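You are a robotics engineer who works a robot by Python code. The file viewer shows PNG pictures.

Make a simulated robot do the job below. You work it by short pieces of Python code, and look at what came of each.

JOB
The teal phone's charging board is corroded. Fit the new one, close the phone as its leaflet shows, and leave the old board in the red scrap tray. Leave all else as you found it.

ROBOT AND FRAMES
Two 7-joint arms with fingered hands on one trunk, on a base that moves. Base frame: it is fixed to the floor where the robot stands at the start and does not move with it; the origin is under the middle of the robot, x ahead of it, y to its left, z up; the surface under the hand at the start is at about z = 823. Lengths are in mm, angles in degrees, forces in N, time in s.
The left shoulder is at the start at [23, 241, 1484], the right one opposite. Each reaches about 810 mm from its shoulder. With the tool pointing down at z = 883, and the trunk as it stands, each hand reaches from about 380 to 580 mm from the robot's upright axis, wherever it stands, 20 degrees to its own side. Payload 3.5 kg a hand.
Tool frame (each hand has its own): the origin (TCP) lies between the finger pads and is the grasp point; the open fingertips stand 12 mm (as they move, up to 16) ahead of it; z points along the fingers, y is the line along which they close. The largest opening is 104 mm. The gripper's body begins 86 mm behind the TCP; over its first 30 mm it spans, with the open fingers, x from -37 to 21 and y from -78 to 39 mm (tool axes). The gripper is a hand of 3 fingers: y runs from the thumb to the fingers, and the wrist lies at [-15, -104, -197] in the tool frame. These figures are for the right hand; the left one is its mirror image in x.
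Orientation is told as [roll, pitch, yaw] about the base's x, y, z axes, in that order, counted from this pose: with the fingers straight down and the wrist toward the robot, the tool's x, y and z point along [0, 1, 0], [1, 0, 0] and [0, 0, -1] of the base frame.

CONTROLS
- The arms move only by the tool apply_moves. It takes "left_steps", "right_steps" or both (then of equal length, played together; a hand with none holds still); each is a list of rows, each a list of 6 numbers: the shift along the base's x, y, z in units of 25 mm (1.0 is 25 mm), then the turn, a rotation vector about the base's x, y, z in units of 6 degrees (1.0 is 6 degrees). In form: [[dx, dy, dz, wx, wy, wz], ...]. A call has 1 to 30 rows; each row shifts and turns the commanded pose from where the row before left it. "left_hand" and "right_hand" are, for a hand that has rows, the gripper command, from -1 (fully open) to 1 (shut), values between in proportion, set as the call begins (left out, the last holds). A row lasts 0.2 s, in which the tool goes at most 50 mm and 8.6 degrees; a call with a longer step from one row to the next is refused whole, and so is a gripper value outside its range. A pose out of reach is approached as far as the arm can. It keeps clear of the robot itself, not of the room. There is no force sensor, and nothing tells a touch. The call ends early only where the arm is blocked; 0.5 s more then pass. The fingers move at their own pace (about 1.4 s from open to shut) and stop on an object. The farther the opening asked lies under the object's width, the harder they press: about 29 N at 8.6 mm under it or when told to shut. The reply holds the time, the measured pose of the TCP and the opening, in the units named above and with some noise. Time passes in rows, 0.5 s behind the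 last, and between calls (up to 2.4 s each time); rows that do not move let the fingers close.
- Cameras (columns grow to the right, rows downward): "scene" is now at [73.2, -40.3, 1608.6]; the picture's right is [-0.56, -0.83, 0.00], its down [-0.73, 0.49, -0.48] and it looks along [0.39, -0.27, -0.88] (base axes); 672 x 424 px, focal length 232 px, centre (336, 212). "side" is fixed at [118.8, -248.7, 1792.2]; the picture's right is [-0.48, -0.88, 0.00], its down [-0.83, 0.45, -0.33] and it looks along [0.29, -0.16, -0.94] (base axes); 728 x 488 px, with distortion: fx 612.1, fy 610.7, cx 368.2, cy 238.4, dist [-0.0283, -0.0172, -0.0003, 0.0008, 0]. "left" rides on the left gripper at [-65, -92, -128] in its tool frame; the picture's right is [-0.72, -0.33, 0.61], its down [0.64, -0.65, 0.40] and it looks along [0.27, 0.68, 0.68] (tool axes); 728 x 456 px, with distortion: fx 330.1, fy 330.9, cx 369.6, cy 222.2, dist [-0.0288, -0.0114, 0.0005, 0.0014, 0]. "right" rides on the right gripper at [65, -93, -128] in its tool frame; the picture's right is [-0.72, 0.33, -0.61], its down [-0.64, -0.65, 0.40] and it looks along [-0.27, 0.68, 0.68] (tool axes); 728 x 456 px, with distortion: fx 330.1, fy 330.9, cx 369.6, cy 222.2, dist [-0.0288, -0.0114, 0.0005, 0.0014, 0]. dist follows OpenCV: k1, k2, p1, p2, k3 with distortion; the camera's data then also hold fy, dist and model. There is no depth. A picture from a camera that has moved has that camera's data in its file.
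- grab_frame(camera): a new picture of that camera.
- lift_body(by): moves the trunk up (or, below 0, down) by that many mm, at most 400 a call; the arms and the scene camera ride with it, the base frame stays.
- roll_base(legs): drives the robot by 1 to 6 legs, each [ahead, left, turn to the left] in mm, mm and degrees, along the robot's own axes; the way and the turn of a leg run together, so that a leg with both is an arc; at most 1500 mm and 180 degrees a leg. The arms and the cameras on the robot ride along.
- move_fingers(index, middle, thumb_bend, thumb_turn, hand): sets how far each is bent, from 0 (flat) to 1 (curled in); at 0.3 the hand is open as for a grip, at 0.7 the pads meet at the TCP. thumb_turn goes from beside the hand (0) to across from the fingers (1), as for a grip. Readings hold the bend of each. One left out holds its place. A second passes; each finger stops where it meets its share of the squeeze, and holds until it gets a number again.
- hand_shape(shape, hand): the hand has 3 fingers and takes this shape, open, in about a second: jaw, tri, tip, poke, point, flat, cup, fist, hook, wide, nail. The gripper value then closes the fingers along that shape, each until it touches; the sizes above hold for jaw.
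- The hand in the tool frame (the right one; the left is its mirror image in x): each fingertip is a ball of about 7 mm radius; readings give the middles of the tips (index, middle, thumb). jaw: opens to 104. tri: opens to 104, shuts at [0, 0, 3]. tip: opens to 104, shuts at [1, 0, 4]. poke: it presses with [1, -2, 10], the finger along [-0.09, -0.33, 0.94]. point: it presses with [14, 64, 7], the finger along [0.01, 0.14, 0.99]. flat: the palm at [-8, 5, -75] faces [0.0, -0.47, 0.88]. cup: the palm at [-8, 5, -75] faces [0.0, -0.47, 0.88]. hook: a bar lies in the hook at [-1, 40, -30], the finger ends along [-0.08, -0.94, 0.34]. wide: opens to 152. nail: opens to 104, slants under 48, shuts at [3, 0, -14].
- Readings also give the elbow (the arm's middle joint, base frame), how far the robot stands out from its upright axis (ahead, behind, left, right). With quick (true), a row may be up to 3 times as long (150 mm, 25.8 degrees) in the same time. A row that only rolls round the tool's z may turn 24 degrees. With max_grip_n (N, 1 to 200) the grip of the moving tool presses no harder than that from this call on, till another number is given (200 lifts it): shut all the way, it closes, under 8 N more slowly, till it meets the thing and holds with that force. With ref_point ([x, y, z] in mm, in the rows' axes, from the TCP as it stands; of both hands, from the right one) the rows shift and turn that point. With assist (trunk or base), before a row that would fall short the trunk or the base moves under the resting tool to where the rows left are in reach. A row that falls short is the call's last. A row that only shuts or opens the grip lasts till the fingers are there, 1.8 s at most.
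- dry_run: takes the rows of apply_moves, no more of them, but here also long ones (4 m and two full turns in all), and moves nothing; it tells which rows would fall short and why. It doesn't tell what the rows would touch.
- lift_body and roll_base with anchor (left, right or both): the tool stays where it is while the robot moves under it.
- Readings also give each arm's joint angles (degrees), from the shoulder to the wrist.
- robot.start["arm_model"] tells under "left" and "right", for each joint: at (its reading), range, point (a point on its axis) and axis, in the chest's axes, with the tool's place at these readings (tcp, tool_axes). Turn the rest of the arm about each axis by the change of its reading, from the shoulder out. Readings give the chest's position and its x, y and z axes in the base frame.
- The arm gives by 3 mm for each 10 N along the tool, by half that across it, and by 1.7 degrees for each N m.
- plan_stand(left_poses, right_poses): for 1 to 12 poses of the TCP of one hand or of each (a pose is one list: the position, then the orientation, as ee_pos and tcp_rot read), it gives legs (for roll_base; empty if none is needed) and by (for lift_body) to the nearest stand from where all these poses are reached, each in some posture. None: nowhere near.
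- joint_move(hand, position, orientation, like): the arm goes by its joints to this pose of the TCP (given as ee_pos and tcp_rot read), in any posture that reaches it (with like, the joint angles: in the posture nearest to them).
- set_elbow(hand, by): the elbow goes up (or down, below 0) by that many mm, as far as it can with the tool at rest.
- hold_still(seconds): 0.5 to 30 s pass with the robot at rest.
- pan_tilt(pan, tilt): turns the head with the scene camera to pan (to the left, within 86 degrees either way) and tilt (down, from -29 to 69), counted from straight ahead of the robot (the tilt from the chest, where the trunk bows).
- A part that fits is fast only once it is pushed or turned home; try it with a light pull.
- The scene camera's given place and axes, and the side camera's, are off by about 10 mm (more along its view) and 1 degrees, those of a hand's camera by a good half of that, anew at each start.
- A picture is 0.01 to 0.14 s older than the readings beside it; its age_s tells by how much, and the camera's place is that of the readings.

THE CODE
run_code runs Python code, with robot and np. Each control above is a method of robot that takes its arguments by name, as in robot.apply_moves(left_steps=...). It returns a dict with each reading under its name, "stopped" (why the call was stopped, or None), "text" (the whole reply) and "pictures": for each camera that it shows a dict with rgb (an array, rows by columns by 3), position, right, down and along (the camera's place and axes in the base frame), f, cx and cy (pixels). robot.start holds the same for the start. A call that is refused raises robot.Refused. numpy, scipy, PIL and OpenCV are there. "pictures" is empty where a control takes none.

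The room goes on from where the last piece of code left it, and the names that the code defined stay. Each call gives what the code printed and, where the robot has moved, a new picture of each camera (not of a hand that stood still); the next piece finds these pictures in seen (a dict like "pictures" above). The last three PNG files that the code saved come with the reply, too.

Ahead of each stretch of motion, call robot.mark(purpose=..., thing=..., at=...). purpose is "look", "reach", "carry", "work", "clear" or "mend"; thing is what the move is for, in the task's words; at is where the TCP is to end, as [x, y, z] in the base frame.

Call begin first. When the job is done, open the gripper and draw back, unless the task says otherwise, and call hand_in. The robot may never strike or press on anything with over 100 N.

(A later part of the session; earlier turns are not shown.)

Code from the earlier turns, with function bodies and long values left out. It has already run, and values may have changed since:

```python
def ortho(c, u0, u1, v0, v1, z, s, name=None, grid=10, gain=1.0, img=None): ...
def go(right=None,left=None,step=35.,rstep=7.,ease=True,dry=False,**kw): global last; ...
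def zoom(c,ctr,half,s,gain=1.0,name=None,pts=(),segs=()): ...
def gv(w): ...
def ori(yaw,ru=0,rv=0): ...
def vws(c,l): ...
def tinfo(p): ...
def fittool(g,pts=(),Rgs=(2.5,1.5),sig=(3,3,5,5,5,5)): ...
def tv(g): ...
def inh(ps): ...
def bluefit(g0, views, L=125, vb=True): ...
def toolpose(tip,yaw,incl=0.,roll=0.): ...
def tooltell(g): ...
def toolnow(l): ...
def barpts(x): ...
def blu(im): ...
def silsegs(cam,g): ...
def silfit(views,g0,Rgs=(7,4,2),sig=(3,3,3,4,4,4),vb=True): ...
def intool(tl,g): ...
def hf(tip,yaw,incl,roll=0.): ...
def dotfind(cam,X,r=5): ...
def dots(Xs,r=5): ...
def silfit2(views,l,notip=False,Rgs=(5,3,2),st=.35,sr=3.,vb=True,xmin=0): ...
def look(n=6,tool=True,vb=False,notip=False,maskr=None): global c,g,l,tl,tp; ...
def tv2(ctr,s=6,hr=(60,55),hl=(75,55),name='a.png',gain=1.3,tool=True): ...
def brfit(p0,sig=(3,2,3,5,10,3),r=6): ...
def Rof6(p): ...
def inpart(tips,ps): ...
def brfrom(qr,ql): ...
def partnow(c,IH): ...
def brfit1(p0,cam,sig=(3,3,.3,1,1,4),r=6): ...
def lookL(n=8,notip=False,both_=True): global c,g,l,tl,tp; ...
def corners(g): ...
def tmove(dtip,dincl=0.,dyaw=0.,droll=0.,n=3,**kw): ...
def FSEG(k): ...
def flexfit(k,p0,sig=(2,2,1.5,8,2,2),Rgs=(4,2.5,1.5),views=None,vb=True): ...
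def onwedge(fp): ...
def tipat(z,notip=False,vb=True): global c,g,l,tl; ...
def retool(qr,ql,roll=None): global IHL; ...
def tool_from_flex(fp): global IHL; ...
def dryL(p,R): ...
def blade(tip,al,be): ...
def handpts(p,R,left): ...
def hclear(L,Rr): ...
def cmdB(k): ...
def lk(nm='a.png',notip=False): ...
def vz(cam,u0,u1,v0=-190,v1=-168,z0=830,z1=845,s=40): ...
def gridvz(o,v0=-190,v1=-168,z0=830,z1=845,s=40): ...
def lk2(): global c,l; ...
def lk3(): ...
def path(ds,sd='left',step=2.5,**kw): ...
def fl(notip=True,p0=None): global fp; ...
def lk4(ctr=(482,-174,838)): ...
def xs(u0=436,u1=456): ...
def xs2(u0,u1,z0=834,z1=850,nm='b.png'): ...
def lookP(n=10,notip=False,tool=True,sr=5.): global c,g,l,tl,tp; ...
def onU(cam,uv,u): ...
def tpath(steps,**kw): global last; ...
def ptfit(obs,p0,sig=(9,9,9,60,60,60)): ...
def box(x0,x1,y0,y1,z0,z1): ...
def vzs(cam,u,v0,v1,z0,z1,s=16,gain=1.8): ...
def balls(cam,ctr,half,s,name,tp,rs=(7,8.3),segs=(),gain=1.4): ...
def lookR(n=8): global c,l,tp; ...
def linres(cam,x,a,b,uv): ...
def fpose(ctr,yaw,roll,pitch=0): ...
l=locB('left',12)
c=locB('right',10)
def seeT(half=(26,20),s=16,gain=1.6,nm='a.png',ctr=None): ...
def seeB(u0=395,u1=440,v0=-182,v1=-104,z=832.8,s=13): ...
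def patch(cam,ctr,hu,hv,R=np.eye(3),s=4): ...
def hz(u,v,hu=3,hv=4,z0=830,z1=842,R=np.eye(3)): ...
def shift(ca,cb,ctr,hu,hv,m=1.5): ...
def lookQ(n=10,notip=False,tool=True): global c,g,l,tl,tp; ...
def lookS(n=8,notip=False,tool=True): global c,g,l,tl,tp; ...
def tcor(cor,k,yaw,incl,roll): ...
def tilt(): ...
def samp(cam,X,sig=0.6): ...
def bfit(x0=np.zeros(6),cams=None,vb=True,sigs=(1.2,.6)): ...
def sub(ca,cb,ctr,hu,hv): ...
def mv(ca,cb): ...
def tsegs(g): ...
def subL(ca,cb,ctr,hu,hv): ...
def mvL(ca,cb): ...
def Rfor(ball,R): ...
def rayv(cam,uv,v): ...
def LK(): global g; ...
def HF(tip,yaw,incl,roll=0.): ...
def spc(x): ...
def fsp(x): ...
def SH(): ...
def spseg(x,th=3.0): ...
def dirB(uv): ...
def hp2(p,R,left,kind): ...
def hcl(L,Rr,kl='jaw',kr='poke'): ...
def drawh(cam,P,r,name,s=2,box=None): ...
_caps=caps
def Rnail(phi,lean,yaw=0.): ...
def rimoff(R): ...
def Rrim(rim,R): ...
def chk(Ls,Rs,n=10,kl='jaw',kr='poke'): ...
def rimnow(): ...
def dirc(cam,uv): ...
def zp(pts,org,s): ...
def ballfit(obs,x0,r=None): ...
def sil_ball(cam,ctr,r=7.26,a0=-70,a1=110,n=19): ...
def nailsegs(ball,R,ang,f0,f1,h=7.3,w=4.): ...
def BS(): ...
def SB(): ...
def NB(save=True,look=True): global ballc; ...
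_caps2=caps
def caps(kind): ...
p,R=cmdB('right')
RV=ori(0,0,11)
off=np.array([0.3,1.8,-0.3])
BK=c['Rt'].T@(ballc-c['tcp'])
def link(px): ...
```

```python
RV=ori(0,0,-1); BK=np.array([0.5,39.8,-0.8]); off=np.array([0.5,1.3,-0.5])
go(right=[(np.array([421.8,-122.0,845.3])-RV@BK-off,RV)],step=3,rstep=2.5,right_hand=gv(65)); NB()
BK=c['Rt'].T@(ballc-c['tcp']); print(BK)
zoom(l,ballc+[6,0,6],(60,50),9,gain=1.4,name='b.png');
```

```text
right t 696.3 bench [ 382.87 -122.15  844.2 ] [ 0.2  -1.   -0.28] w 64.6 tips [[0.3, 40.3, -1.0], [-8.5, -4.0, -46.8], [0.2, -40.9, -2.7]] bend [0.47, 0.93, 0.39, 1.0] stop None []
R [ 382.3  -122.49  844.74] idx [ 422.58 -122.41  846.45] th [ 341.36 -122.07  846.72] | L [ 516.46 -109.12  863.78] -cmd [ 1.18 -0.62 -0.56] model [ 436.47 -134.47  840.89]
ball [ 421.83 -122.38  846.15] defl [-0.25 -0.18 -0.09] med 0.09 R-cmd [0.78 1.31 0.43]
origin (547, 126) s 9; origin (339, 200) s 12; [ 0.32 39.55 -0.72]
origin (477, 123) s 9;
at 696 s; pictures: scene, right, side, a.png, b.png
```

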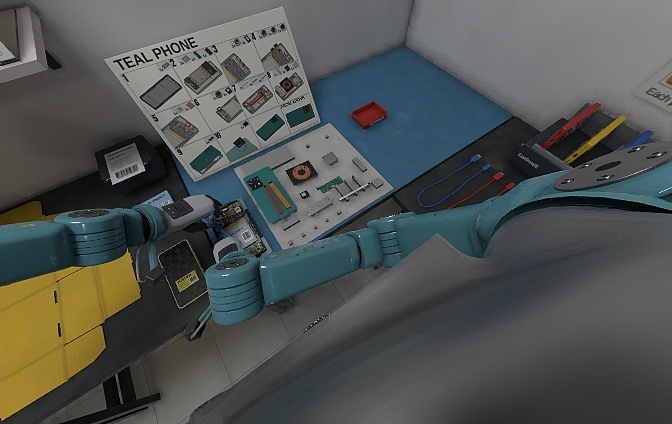

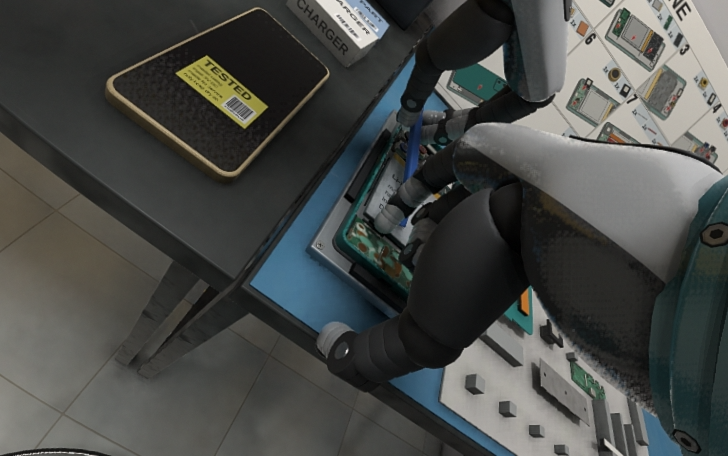

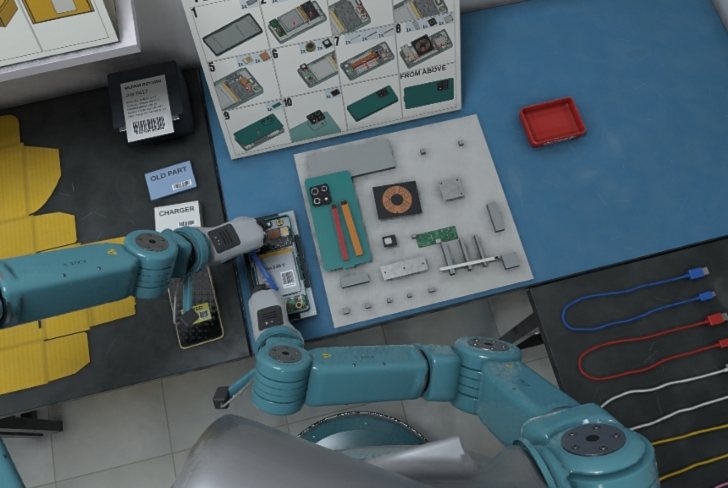

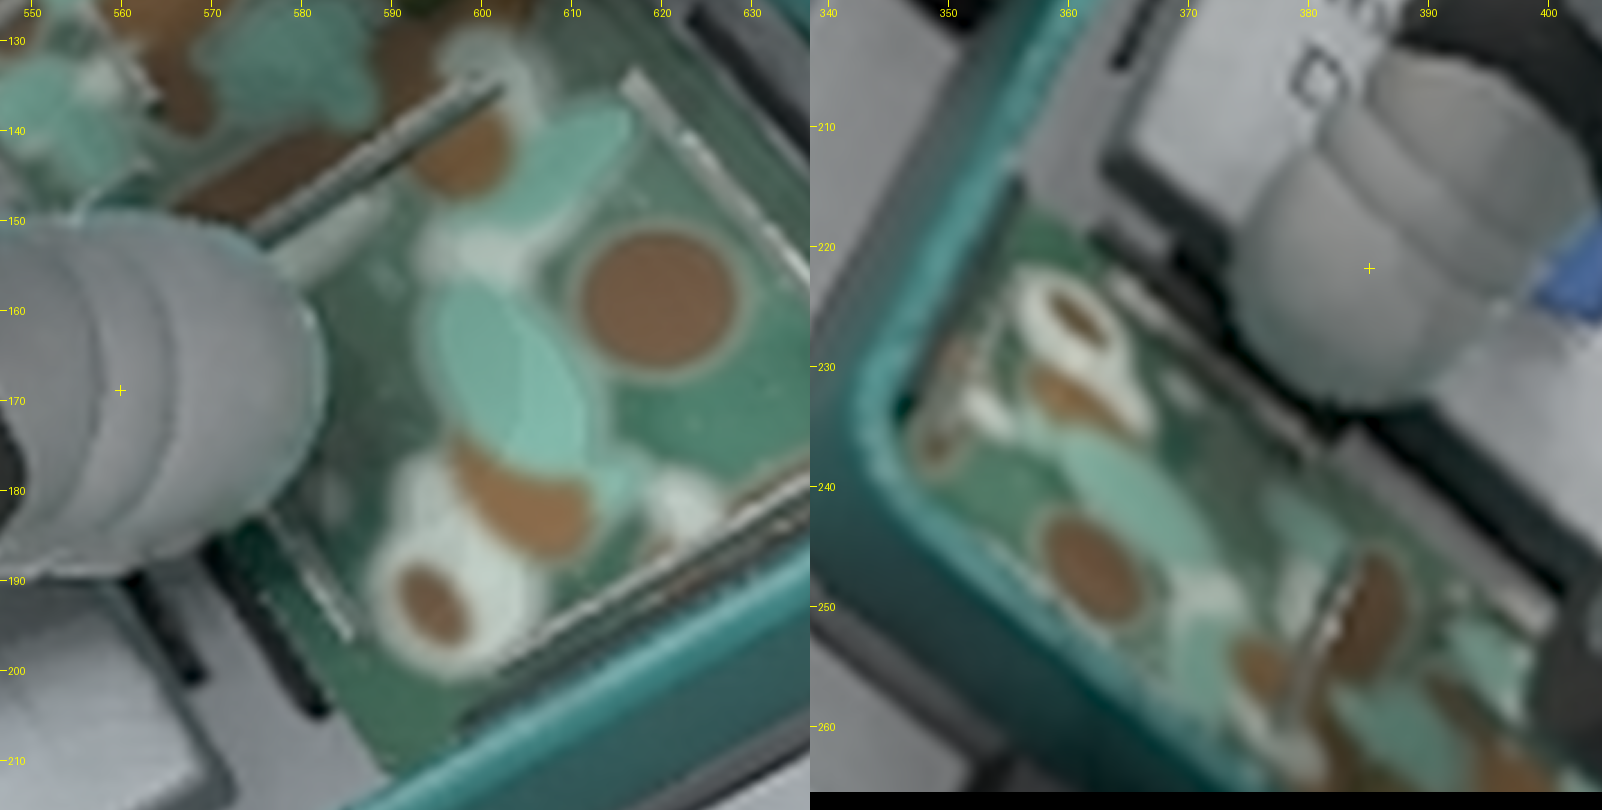

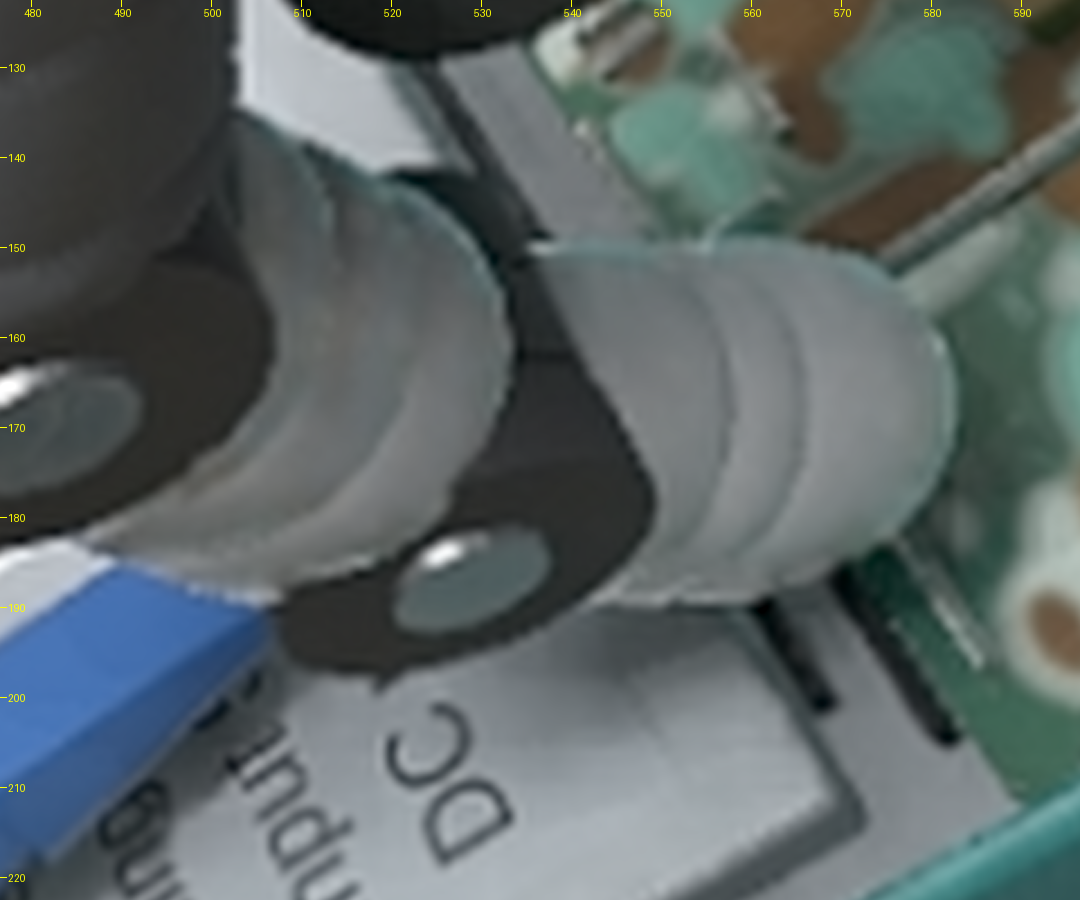

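```python
link(zp([(472,580)],(477,123),9)[0])
lP=l; path([(0.2,0,-5.7)],sd='right',step=1.2); NB(); SB()
```

```text
8.5 [ 8.8  8.5 13.3] angle 56.0 len 16.0
10 [ 8.3 10.  15.4] angle 62.0 len 17.5
right t 697.6 bench [ 382.95 -121.3   838.2 ] [ 0.2  -1.1  -0.28] w 64.6 tips [[0.1, 38.7, -1.5], [-8.5, -4.0, -46.8], [0.2, -40.9, -2.7]] bend [0.47, 0.93, 0.39, 1.0] stop None []
R [ 382.61 -122.55  839.23] idx [ 421.28 -122.66  841.43] th [ 341.67 -122.13  841.18] | L [ 516.35 -109.17  863.83] -cmd [ 1.08 -0.66 -0.51] model [ 436.36 -134.5   840.91]
ball [ 421.97 -122.39  840.75] defl [-0.17  0.05  0.08] med 0.14 R-cmd [0.89 1.25 0.62]
origin (546, 126) s 9; origin (344, 197) s 12; [('farL', [0.0, 0.1]), ('nearL', [0.0, 0.1]), ('shell', [0.0, 0.2]), ('batt', [-0.3, 0.3])]
at 698 s; pictures: scene, right, side, a.png
```

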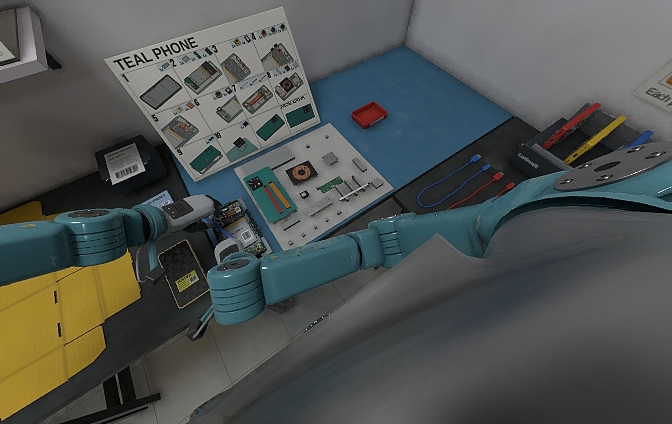

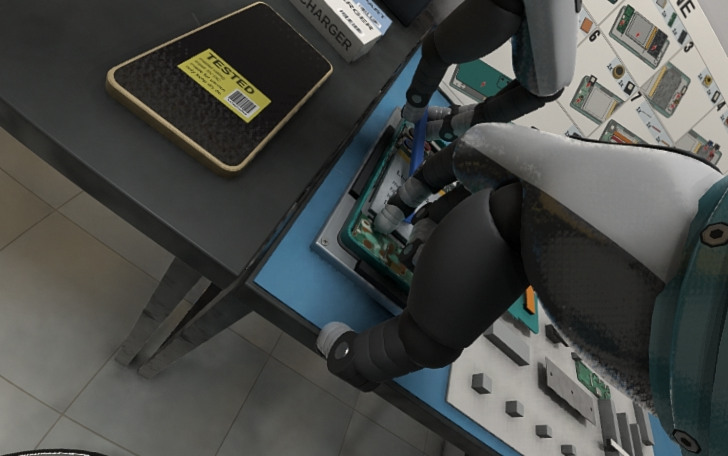

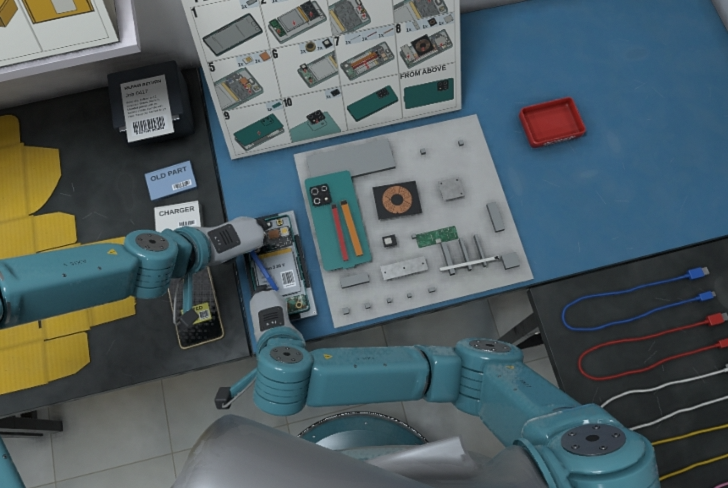

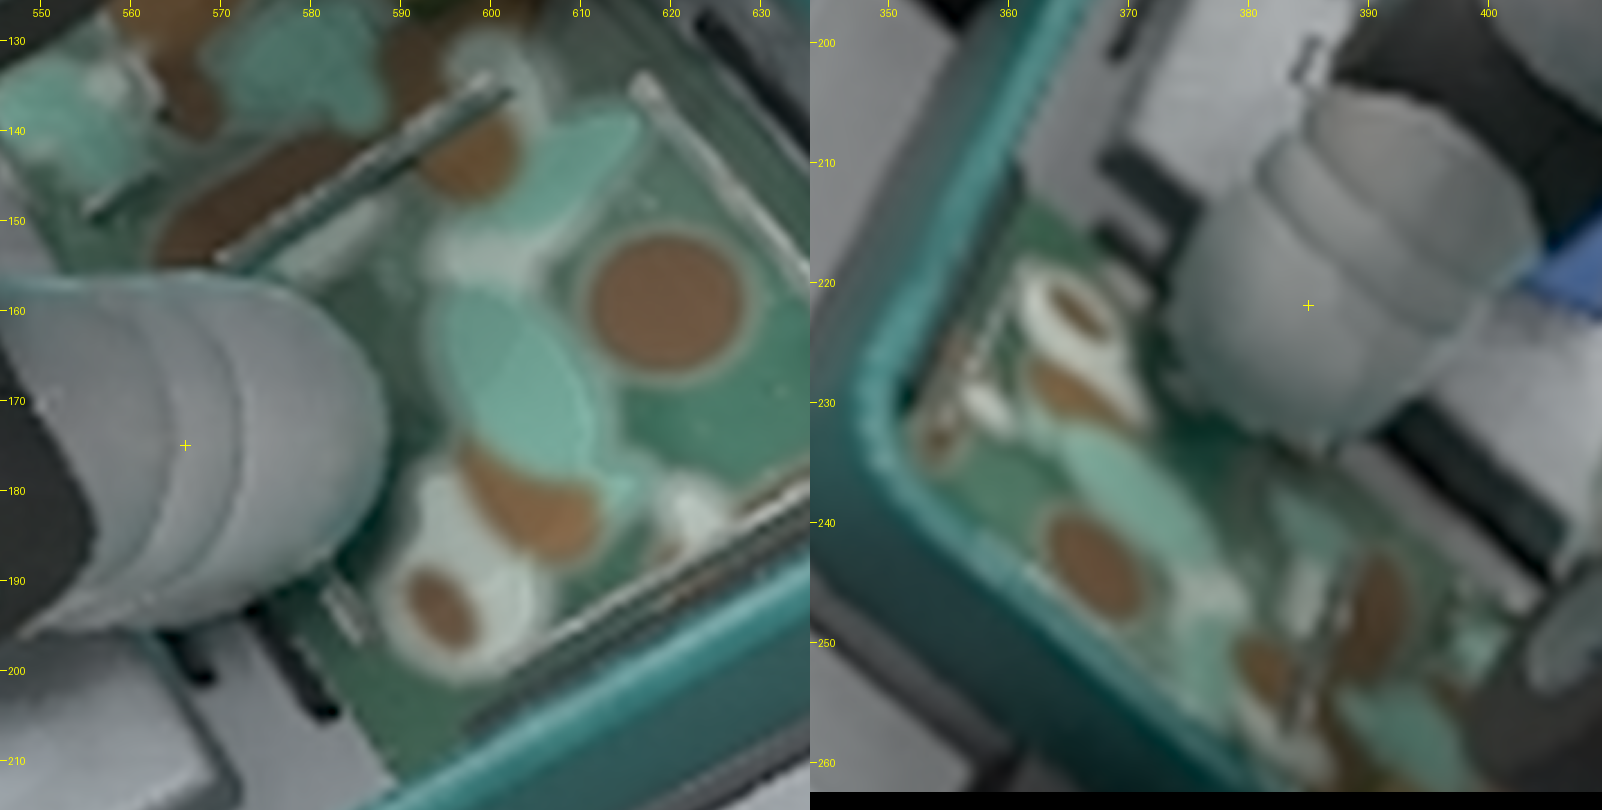

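```python
path([(-0.3,0,-0.9),(-3.2,0,0)],sd='right',step=0.9); NB(); SB()
```

```text
right t 698.8 bench [ 379.52 -122.01  838.1 ] [ 0.1  -1.2  -0.28] w 64.9 tips [[0.0, 41.5, -1.9], [-8.5, -4.0, -46.8], [0.2, -40.9, -2.7]] bend [0.46, 0.93, 0.39, 1.0] stop None []
R [ 379.66 -122.66  838.98] idx [ 421.11 -122.91  841.76] th [ 338.72 -122.21  840.8 ] | L [ 516.46 -109.09  863.78] -cmd [ 1.18 -0.59 -0.56] model [ 436.47 -134.45  840.9 ]
ball [ 420.88 -122.41  840.6 ] defl [1.69 0.17 0.06] med 0.17 R-cmd [1.44 1.14 1.27]
origin (547, 126) s 9; origin (346, 194) s 12; [('farL', [-0.1, 0.0]), ('nearL', [-0.1, 0.0]), ('shell', [-0.1, 0.1]), ('batt', [0.0, 0.1])]
at 699 s; pictures: scene, right, side, a.png
```

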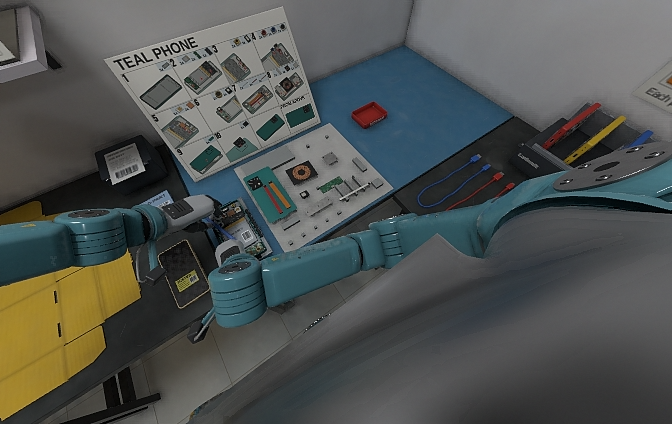

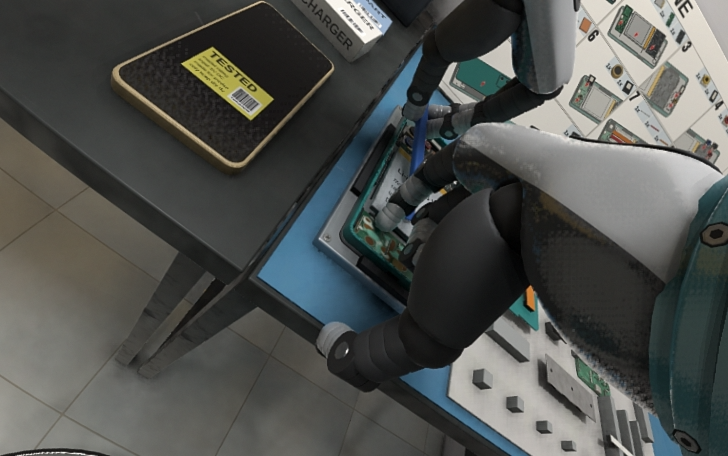

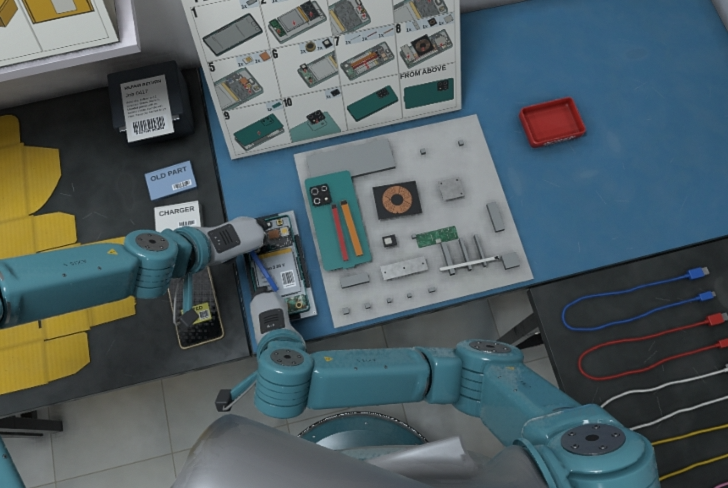

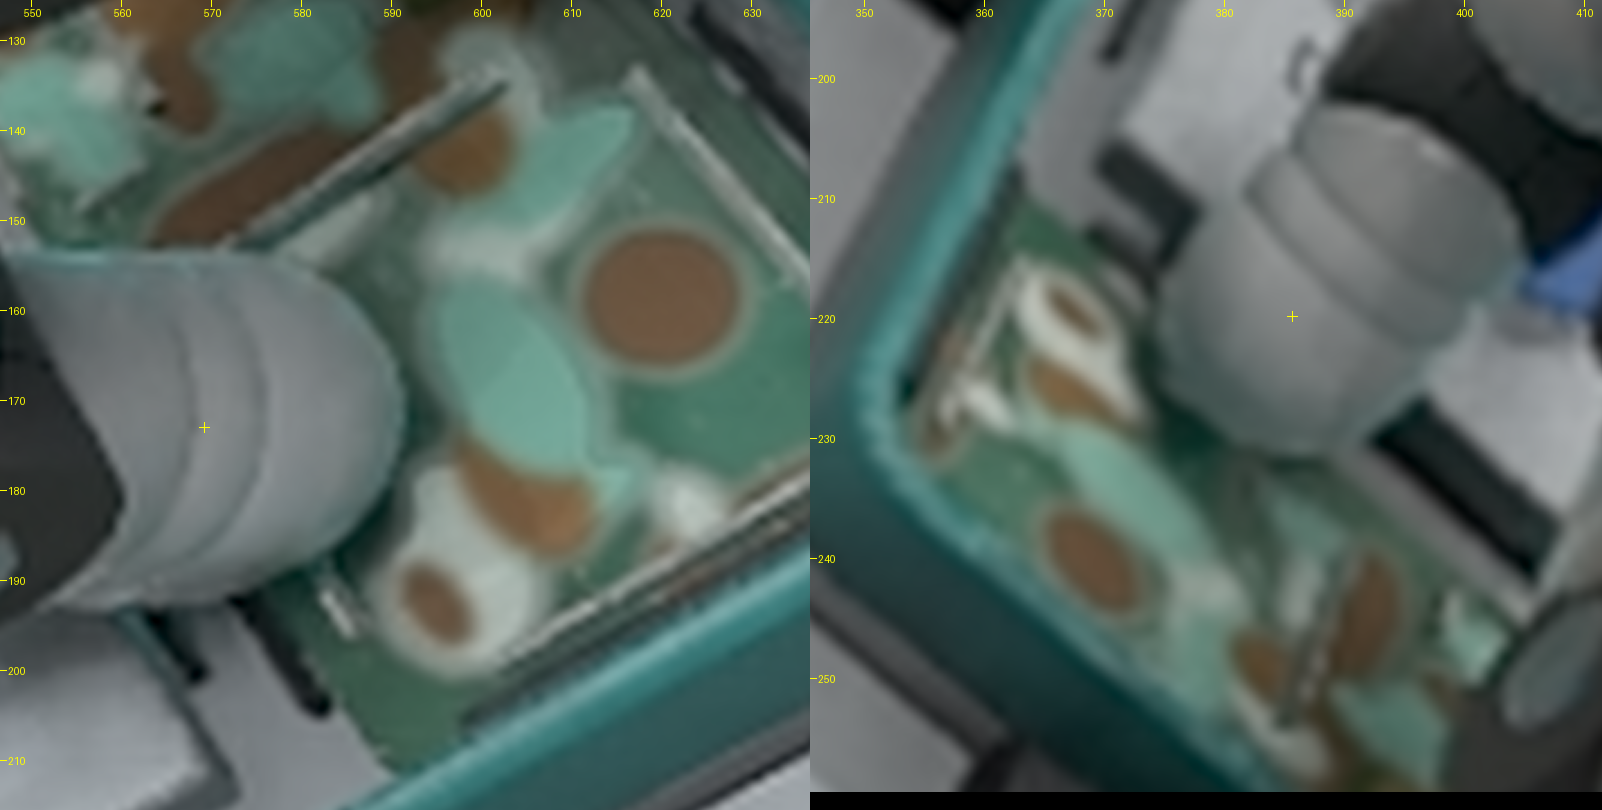

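```python
path([(-3.6,0,-0.4)],sd='right',step=0.9); NB(); SB()
```

```text
right t 700.3 bench [ 379.18 -122.3   837.4 ] [ 0.2  -1.4  -0.38] w 65.0 tips [[0.6, 43.4, -0.8], [-8.5, -4.0, -46.8], [0.2, -40.9, -2.7]] bend [0.44, 0.93, 0.39, 1.0] stop None []
R [ 377.35 -122.47  838.76] idx [ 420.72 -122.16  840.74] th [ 336.4  -122.    840.34] | L [ 516.79 -109.2   863.53] -cmd [ 1.52 -0.69 -0.81] model [ 436.79 -134.54  840.68]
ball [ 420.21 -122.41  840.78] defl [3.34 0.   0.23] med 0.2 R-cmd [2.73 1.33 1.45]
origin (547, 125) s 9; origin (347, 191) s 12; [('farL', [-0.3, 0.0]), ('nearL', [-0.2, 0.0]), ('shell', [-0.1, 0.0]), ('batt', [0.3, 0.1])]
at 700 s; pictures: scene, side, a.png
```

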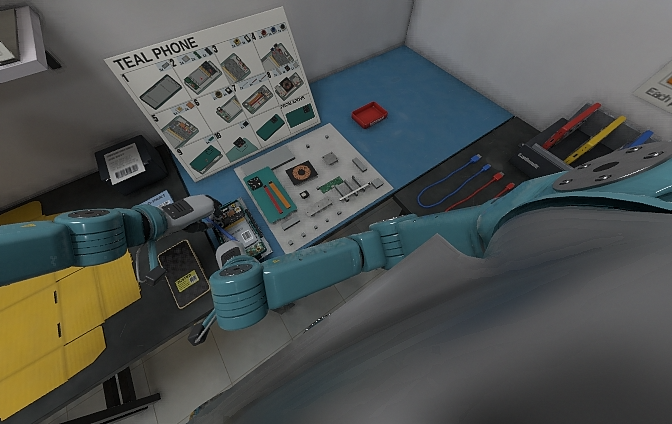

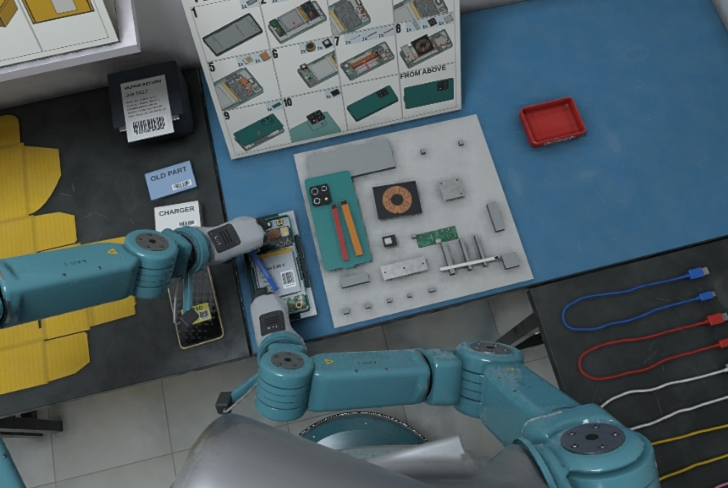

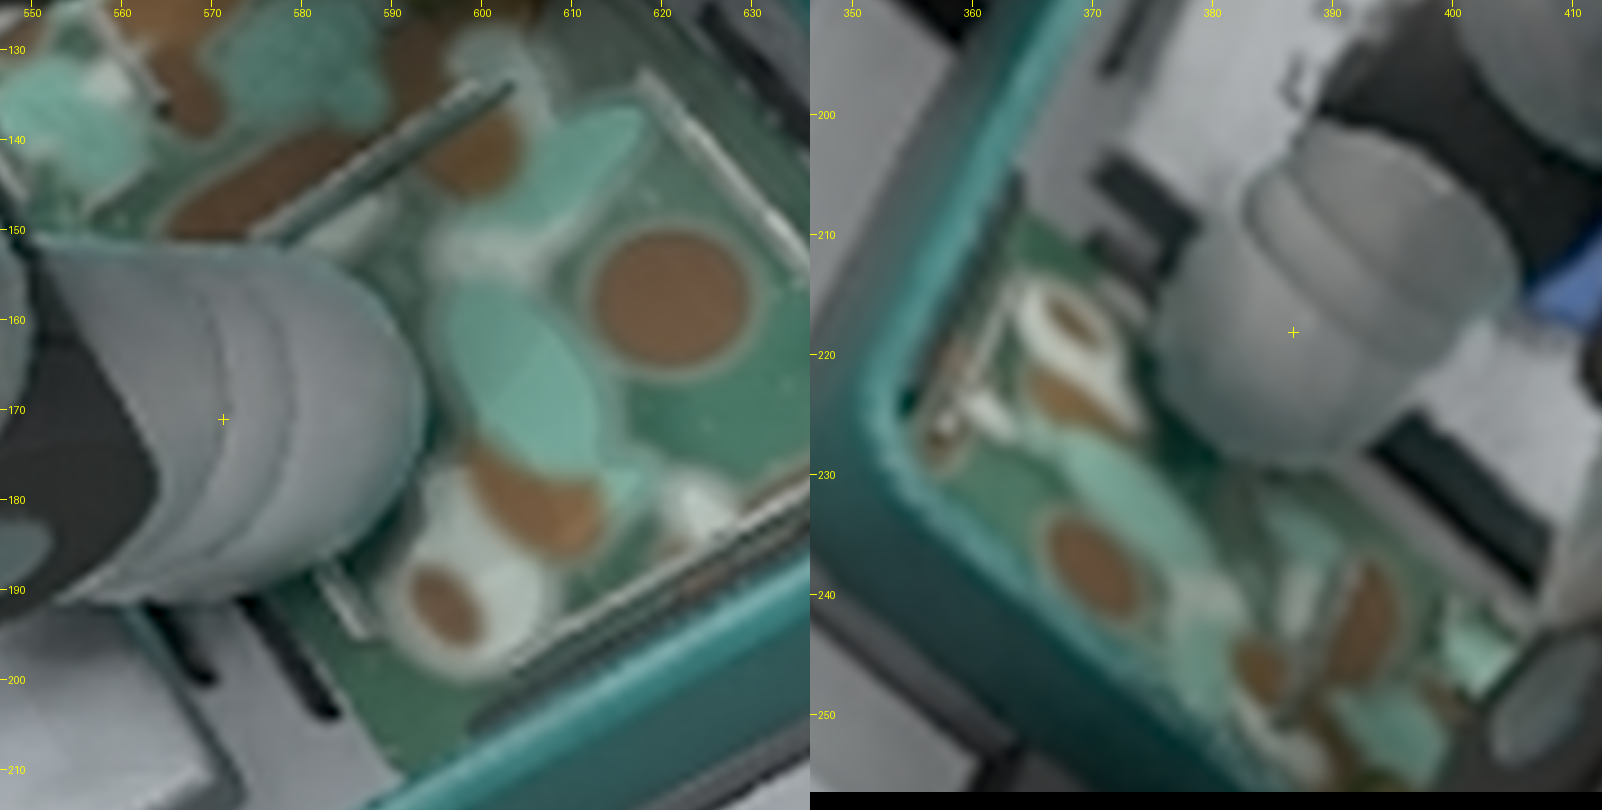

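```python
path([(-1.5,0,0),(0,0,3.0)],sd='right',step=1.0); NB(); SB()
```

```text
right t 701.7 bench [ 378.38 -122.41  839.6 ] [ 0.1  -1.2  -0.28] w 65.2 tips [[0.5, 39.7, -0.4], [-8.5, -4.0, -46.8], [0.2, -40.9, -2.7]] bend [0.47, 0.93, 0.39, 1.0] stop None []
R [ 378.32 -123.1   839.44] idx [ 418.01 -122.88  840.67] th [ 337.38 -122.62  841.28] | L [ 517.25 -109.16  863.4 ] -cmd [ 1.97 -0.65 -0.93] model [ 437.22 -134.41  840.54]
ball [ 417.53 -122.41  840.69] defl [-0.32  0.64 -0.29] med 0.24 R-cmd [ 5.2   0.7  -0.87]
origin (548, 124) s 9; origin (345, 192) s 12; [('farL', [-2.6, -0.2]), ('nearL', [-2.5, 0.0]), ('shell', [-2.3, 0.1]), ('batt', [0.5, 0.0])]
at 702 s; pictures: scene, side, a.png
```

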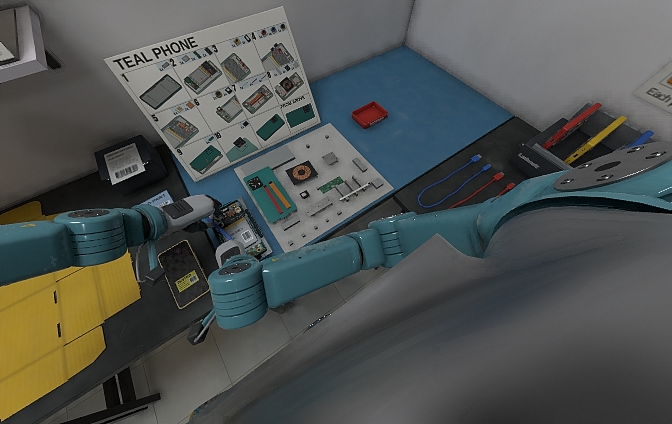

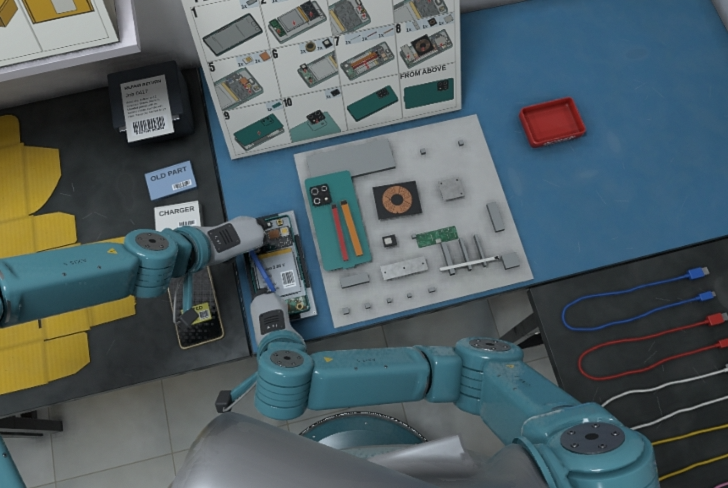

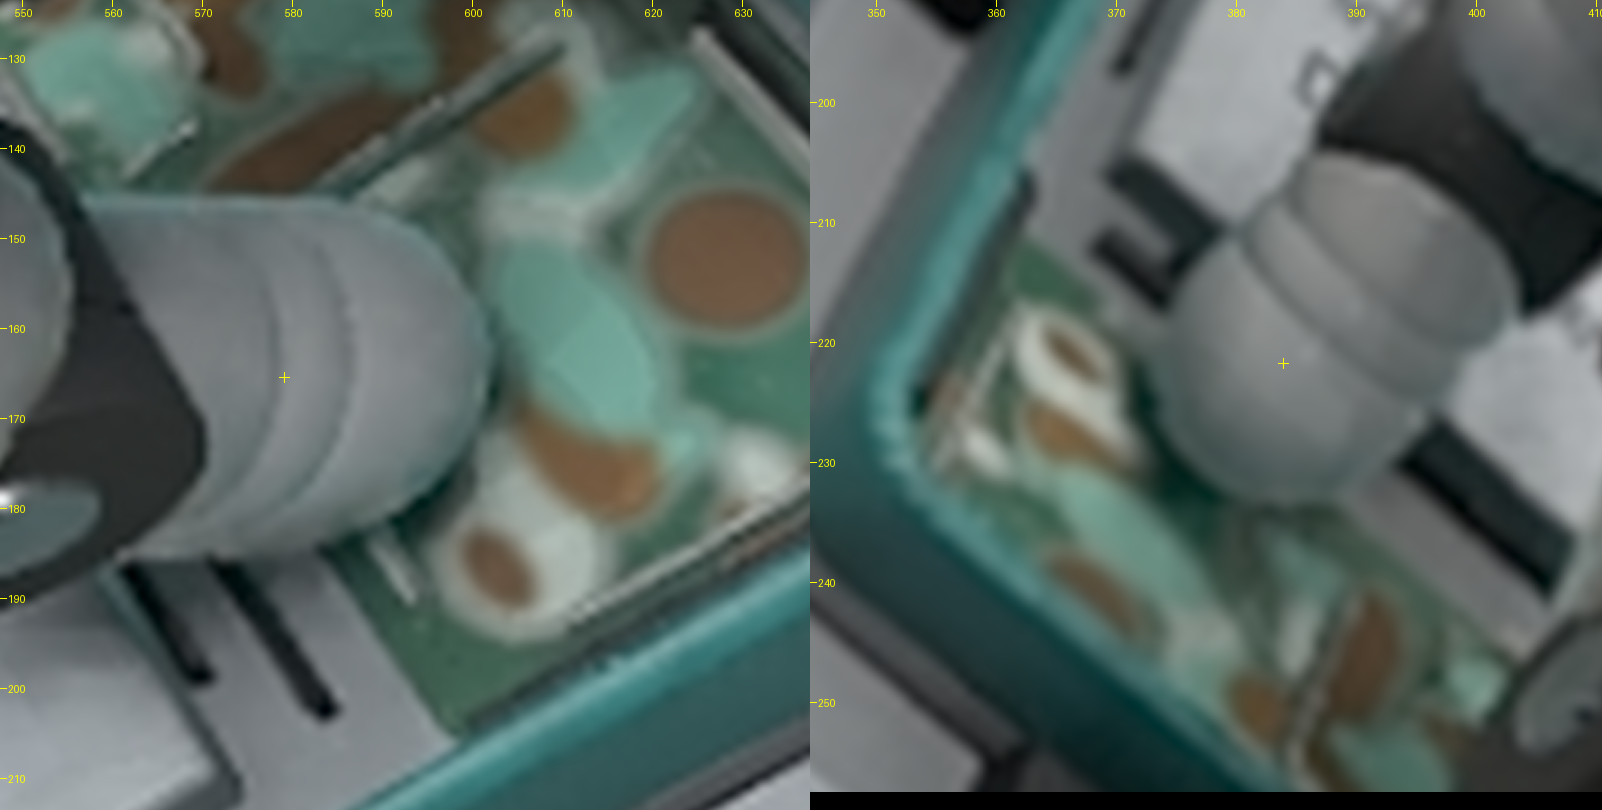

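```python
zoom(l,(408,-140,834),(90,85),7,gain=1.4,name='a.png'); ortho(l,390,435,-185,-100,833.,16,name='b.png',gain=1.3,grid=5); zoom(c,(408,-135,836),(50,50),11,gain=1.6,name='c.png');
```

```text
origin (497, 41) s 7; origin (340, 198) s 11;
at 702 s; pictures: a.png, b.png, c.png
```

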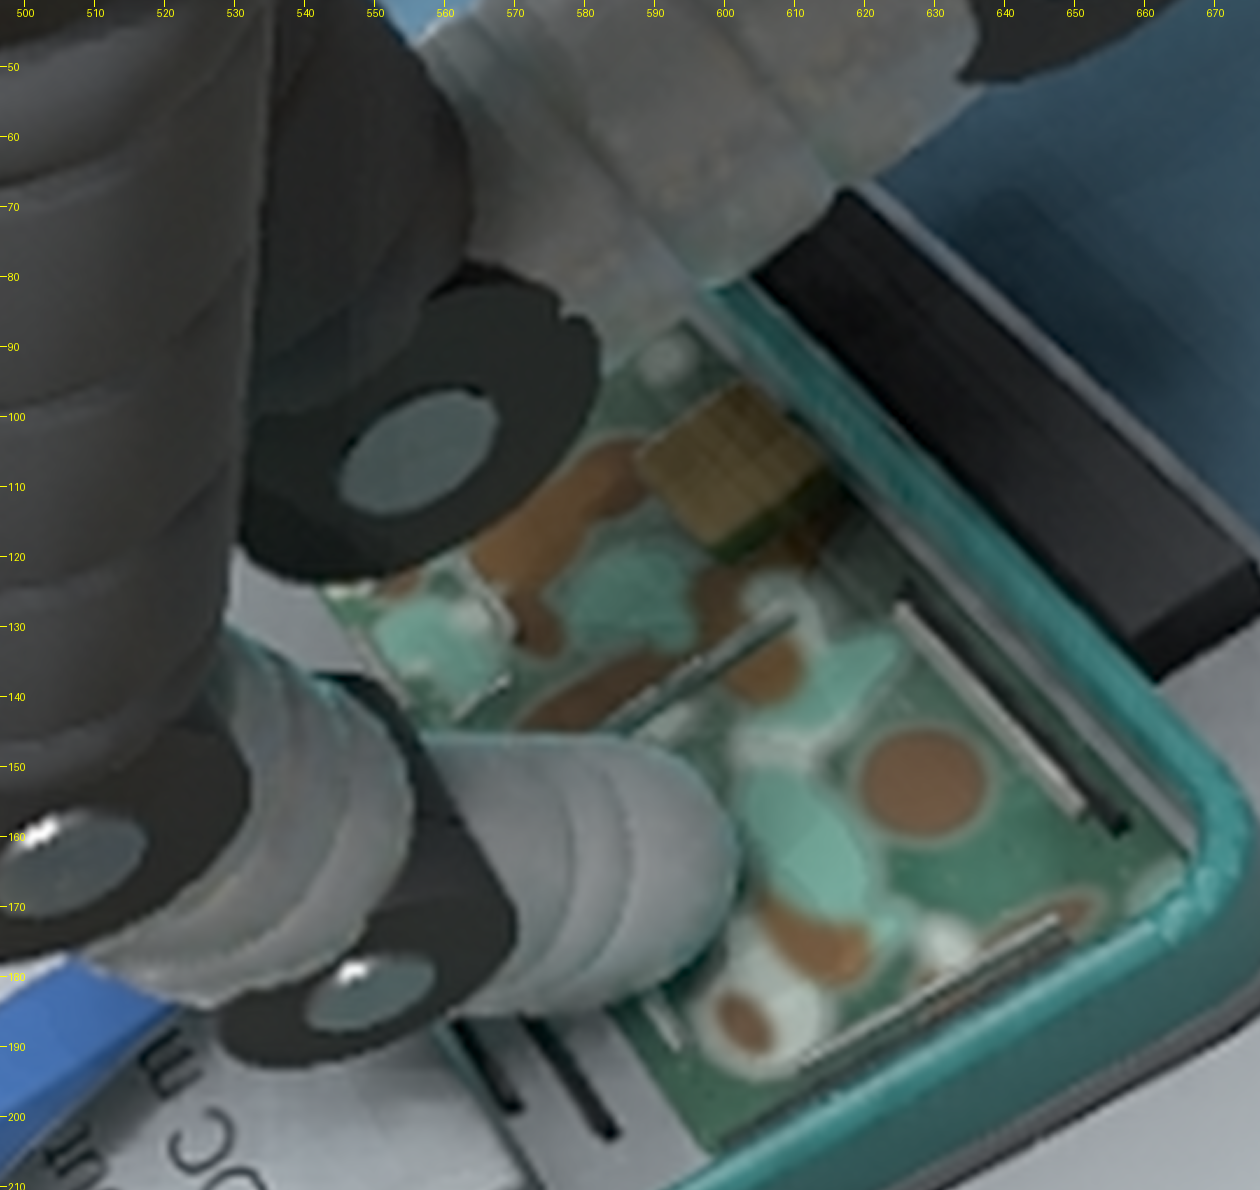

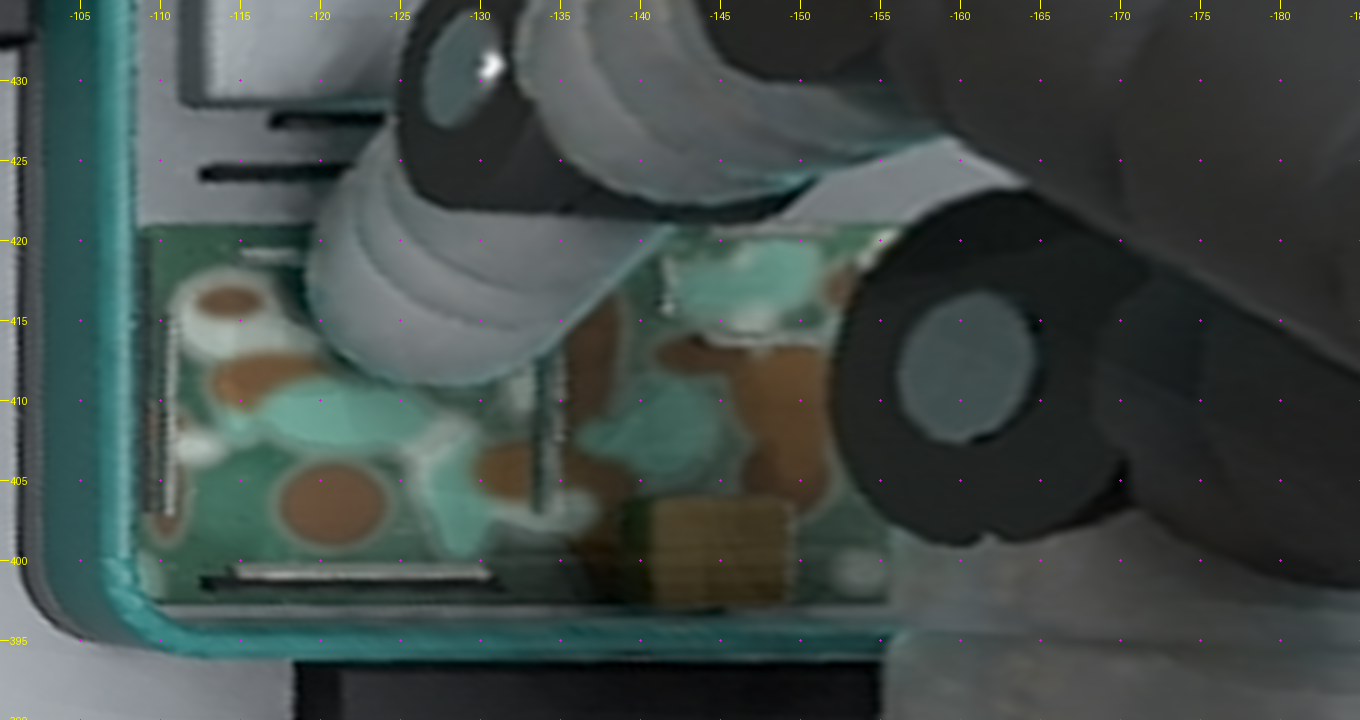

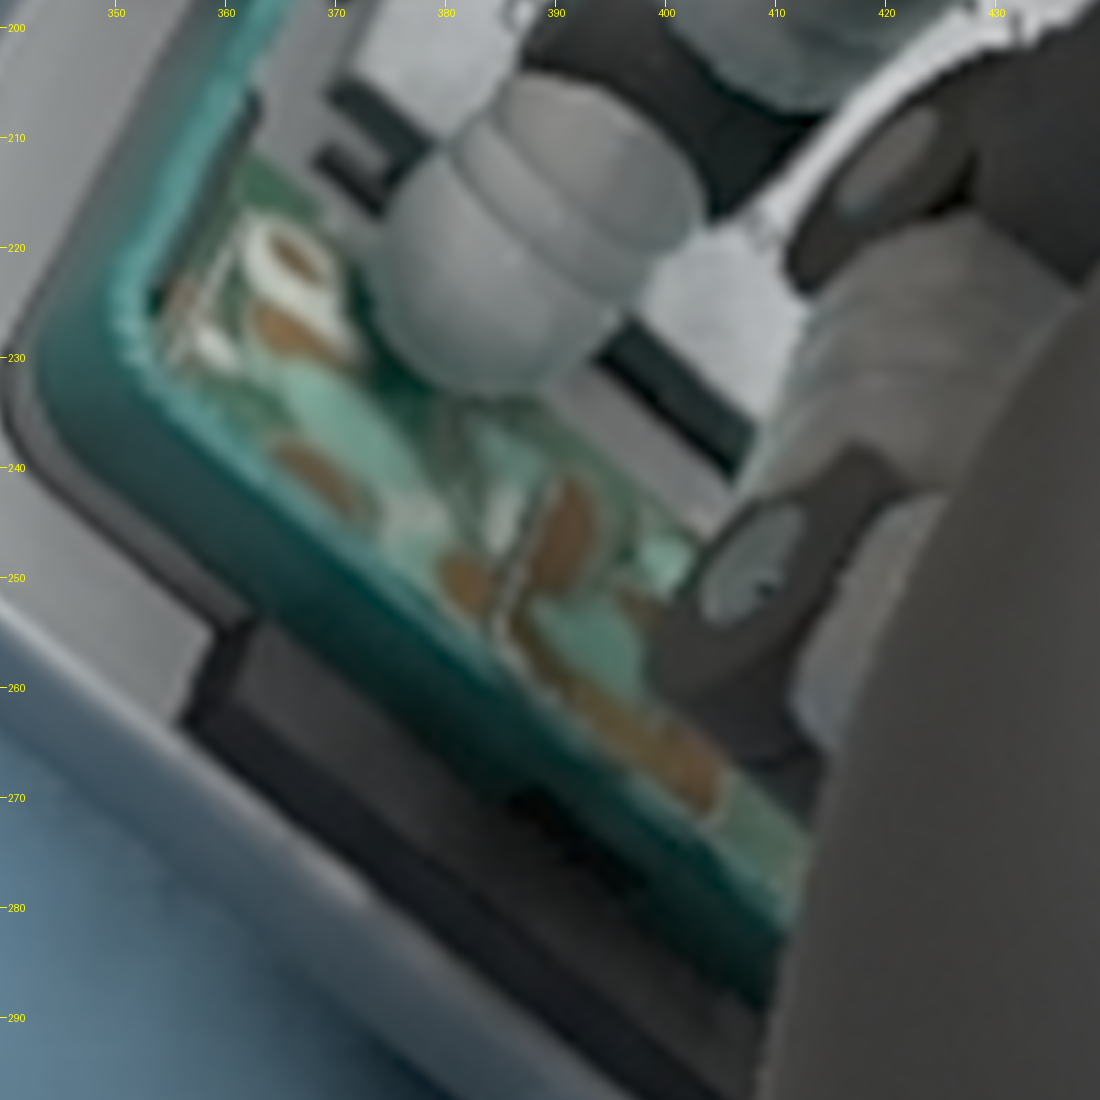

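```python
lP=l; path([(1.2,0,1.3),(0.8,0,2.9)],sd='right',step=1.1); NB(); SB()
ortho(l,390,435,-185,-100,833.,16,name='b.png',gain=1.3,grid=5);
```

```text
right t 702.9 bench [ 378.14 -122.68  842.2 ] [ 0.1  -1.   -0.28] w 64.9 tips [[0.4, 38.9, -0.3], [-8.5, -4.0, -46.8], [0.2, -40.9, -2.7]] bend [0.47, 0.93, 0.39, 1.0] stop None []
R [ 378.22 -123.55  841.3 ] idx [ 417.11 -123.25  842.19] th [ 337.28 -123.26  843.38] | L [ 517.37 -108.95  863.29] -cmd [ 2.09 -0.44 -1.05] model [ 437.34 -134.23  840.46]
ball [ 417.5  -123.21  842.56] defl [-0.25  0.12 -0.05] med 0.14 R-cmd [ 3.1   0.25 -3.21]
origin (548, 123) s 9; origin (343, 193) s 12; [('farL', [-0.2, -1.7]), ('nearL', [-0.4, -1.7]), ('shell', [-0.2, -1.5]), ('batt', [2.5, -1.6])]
at 703 s; pictures: scene, side, a.png, b.png
```

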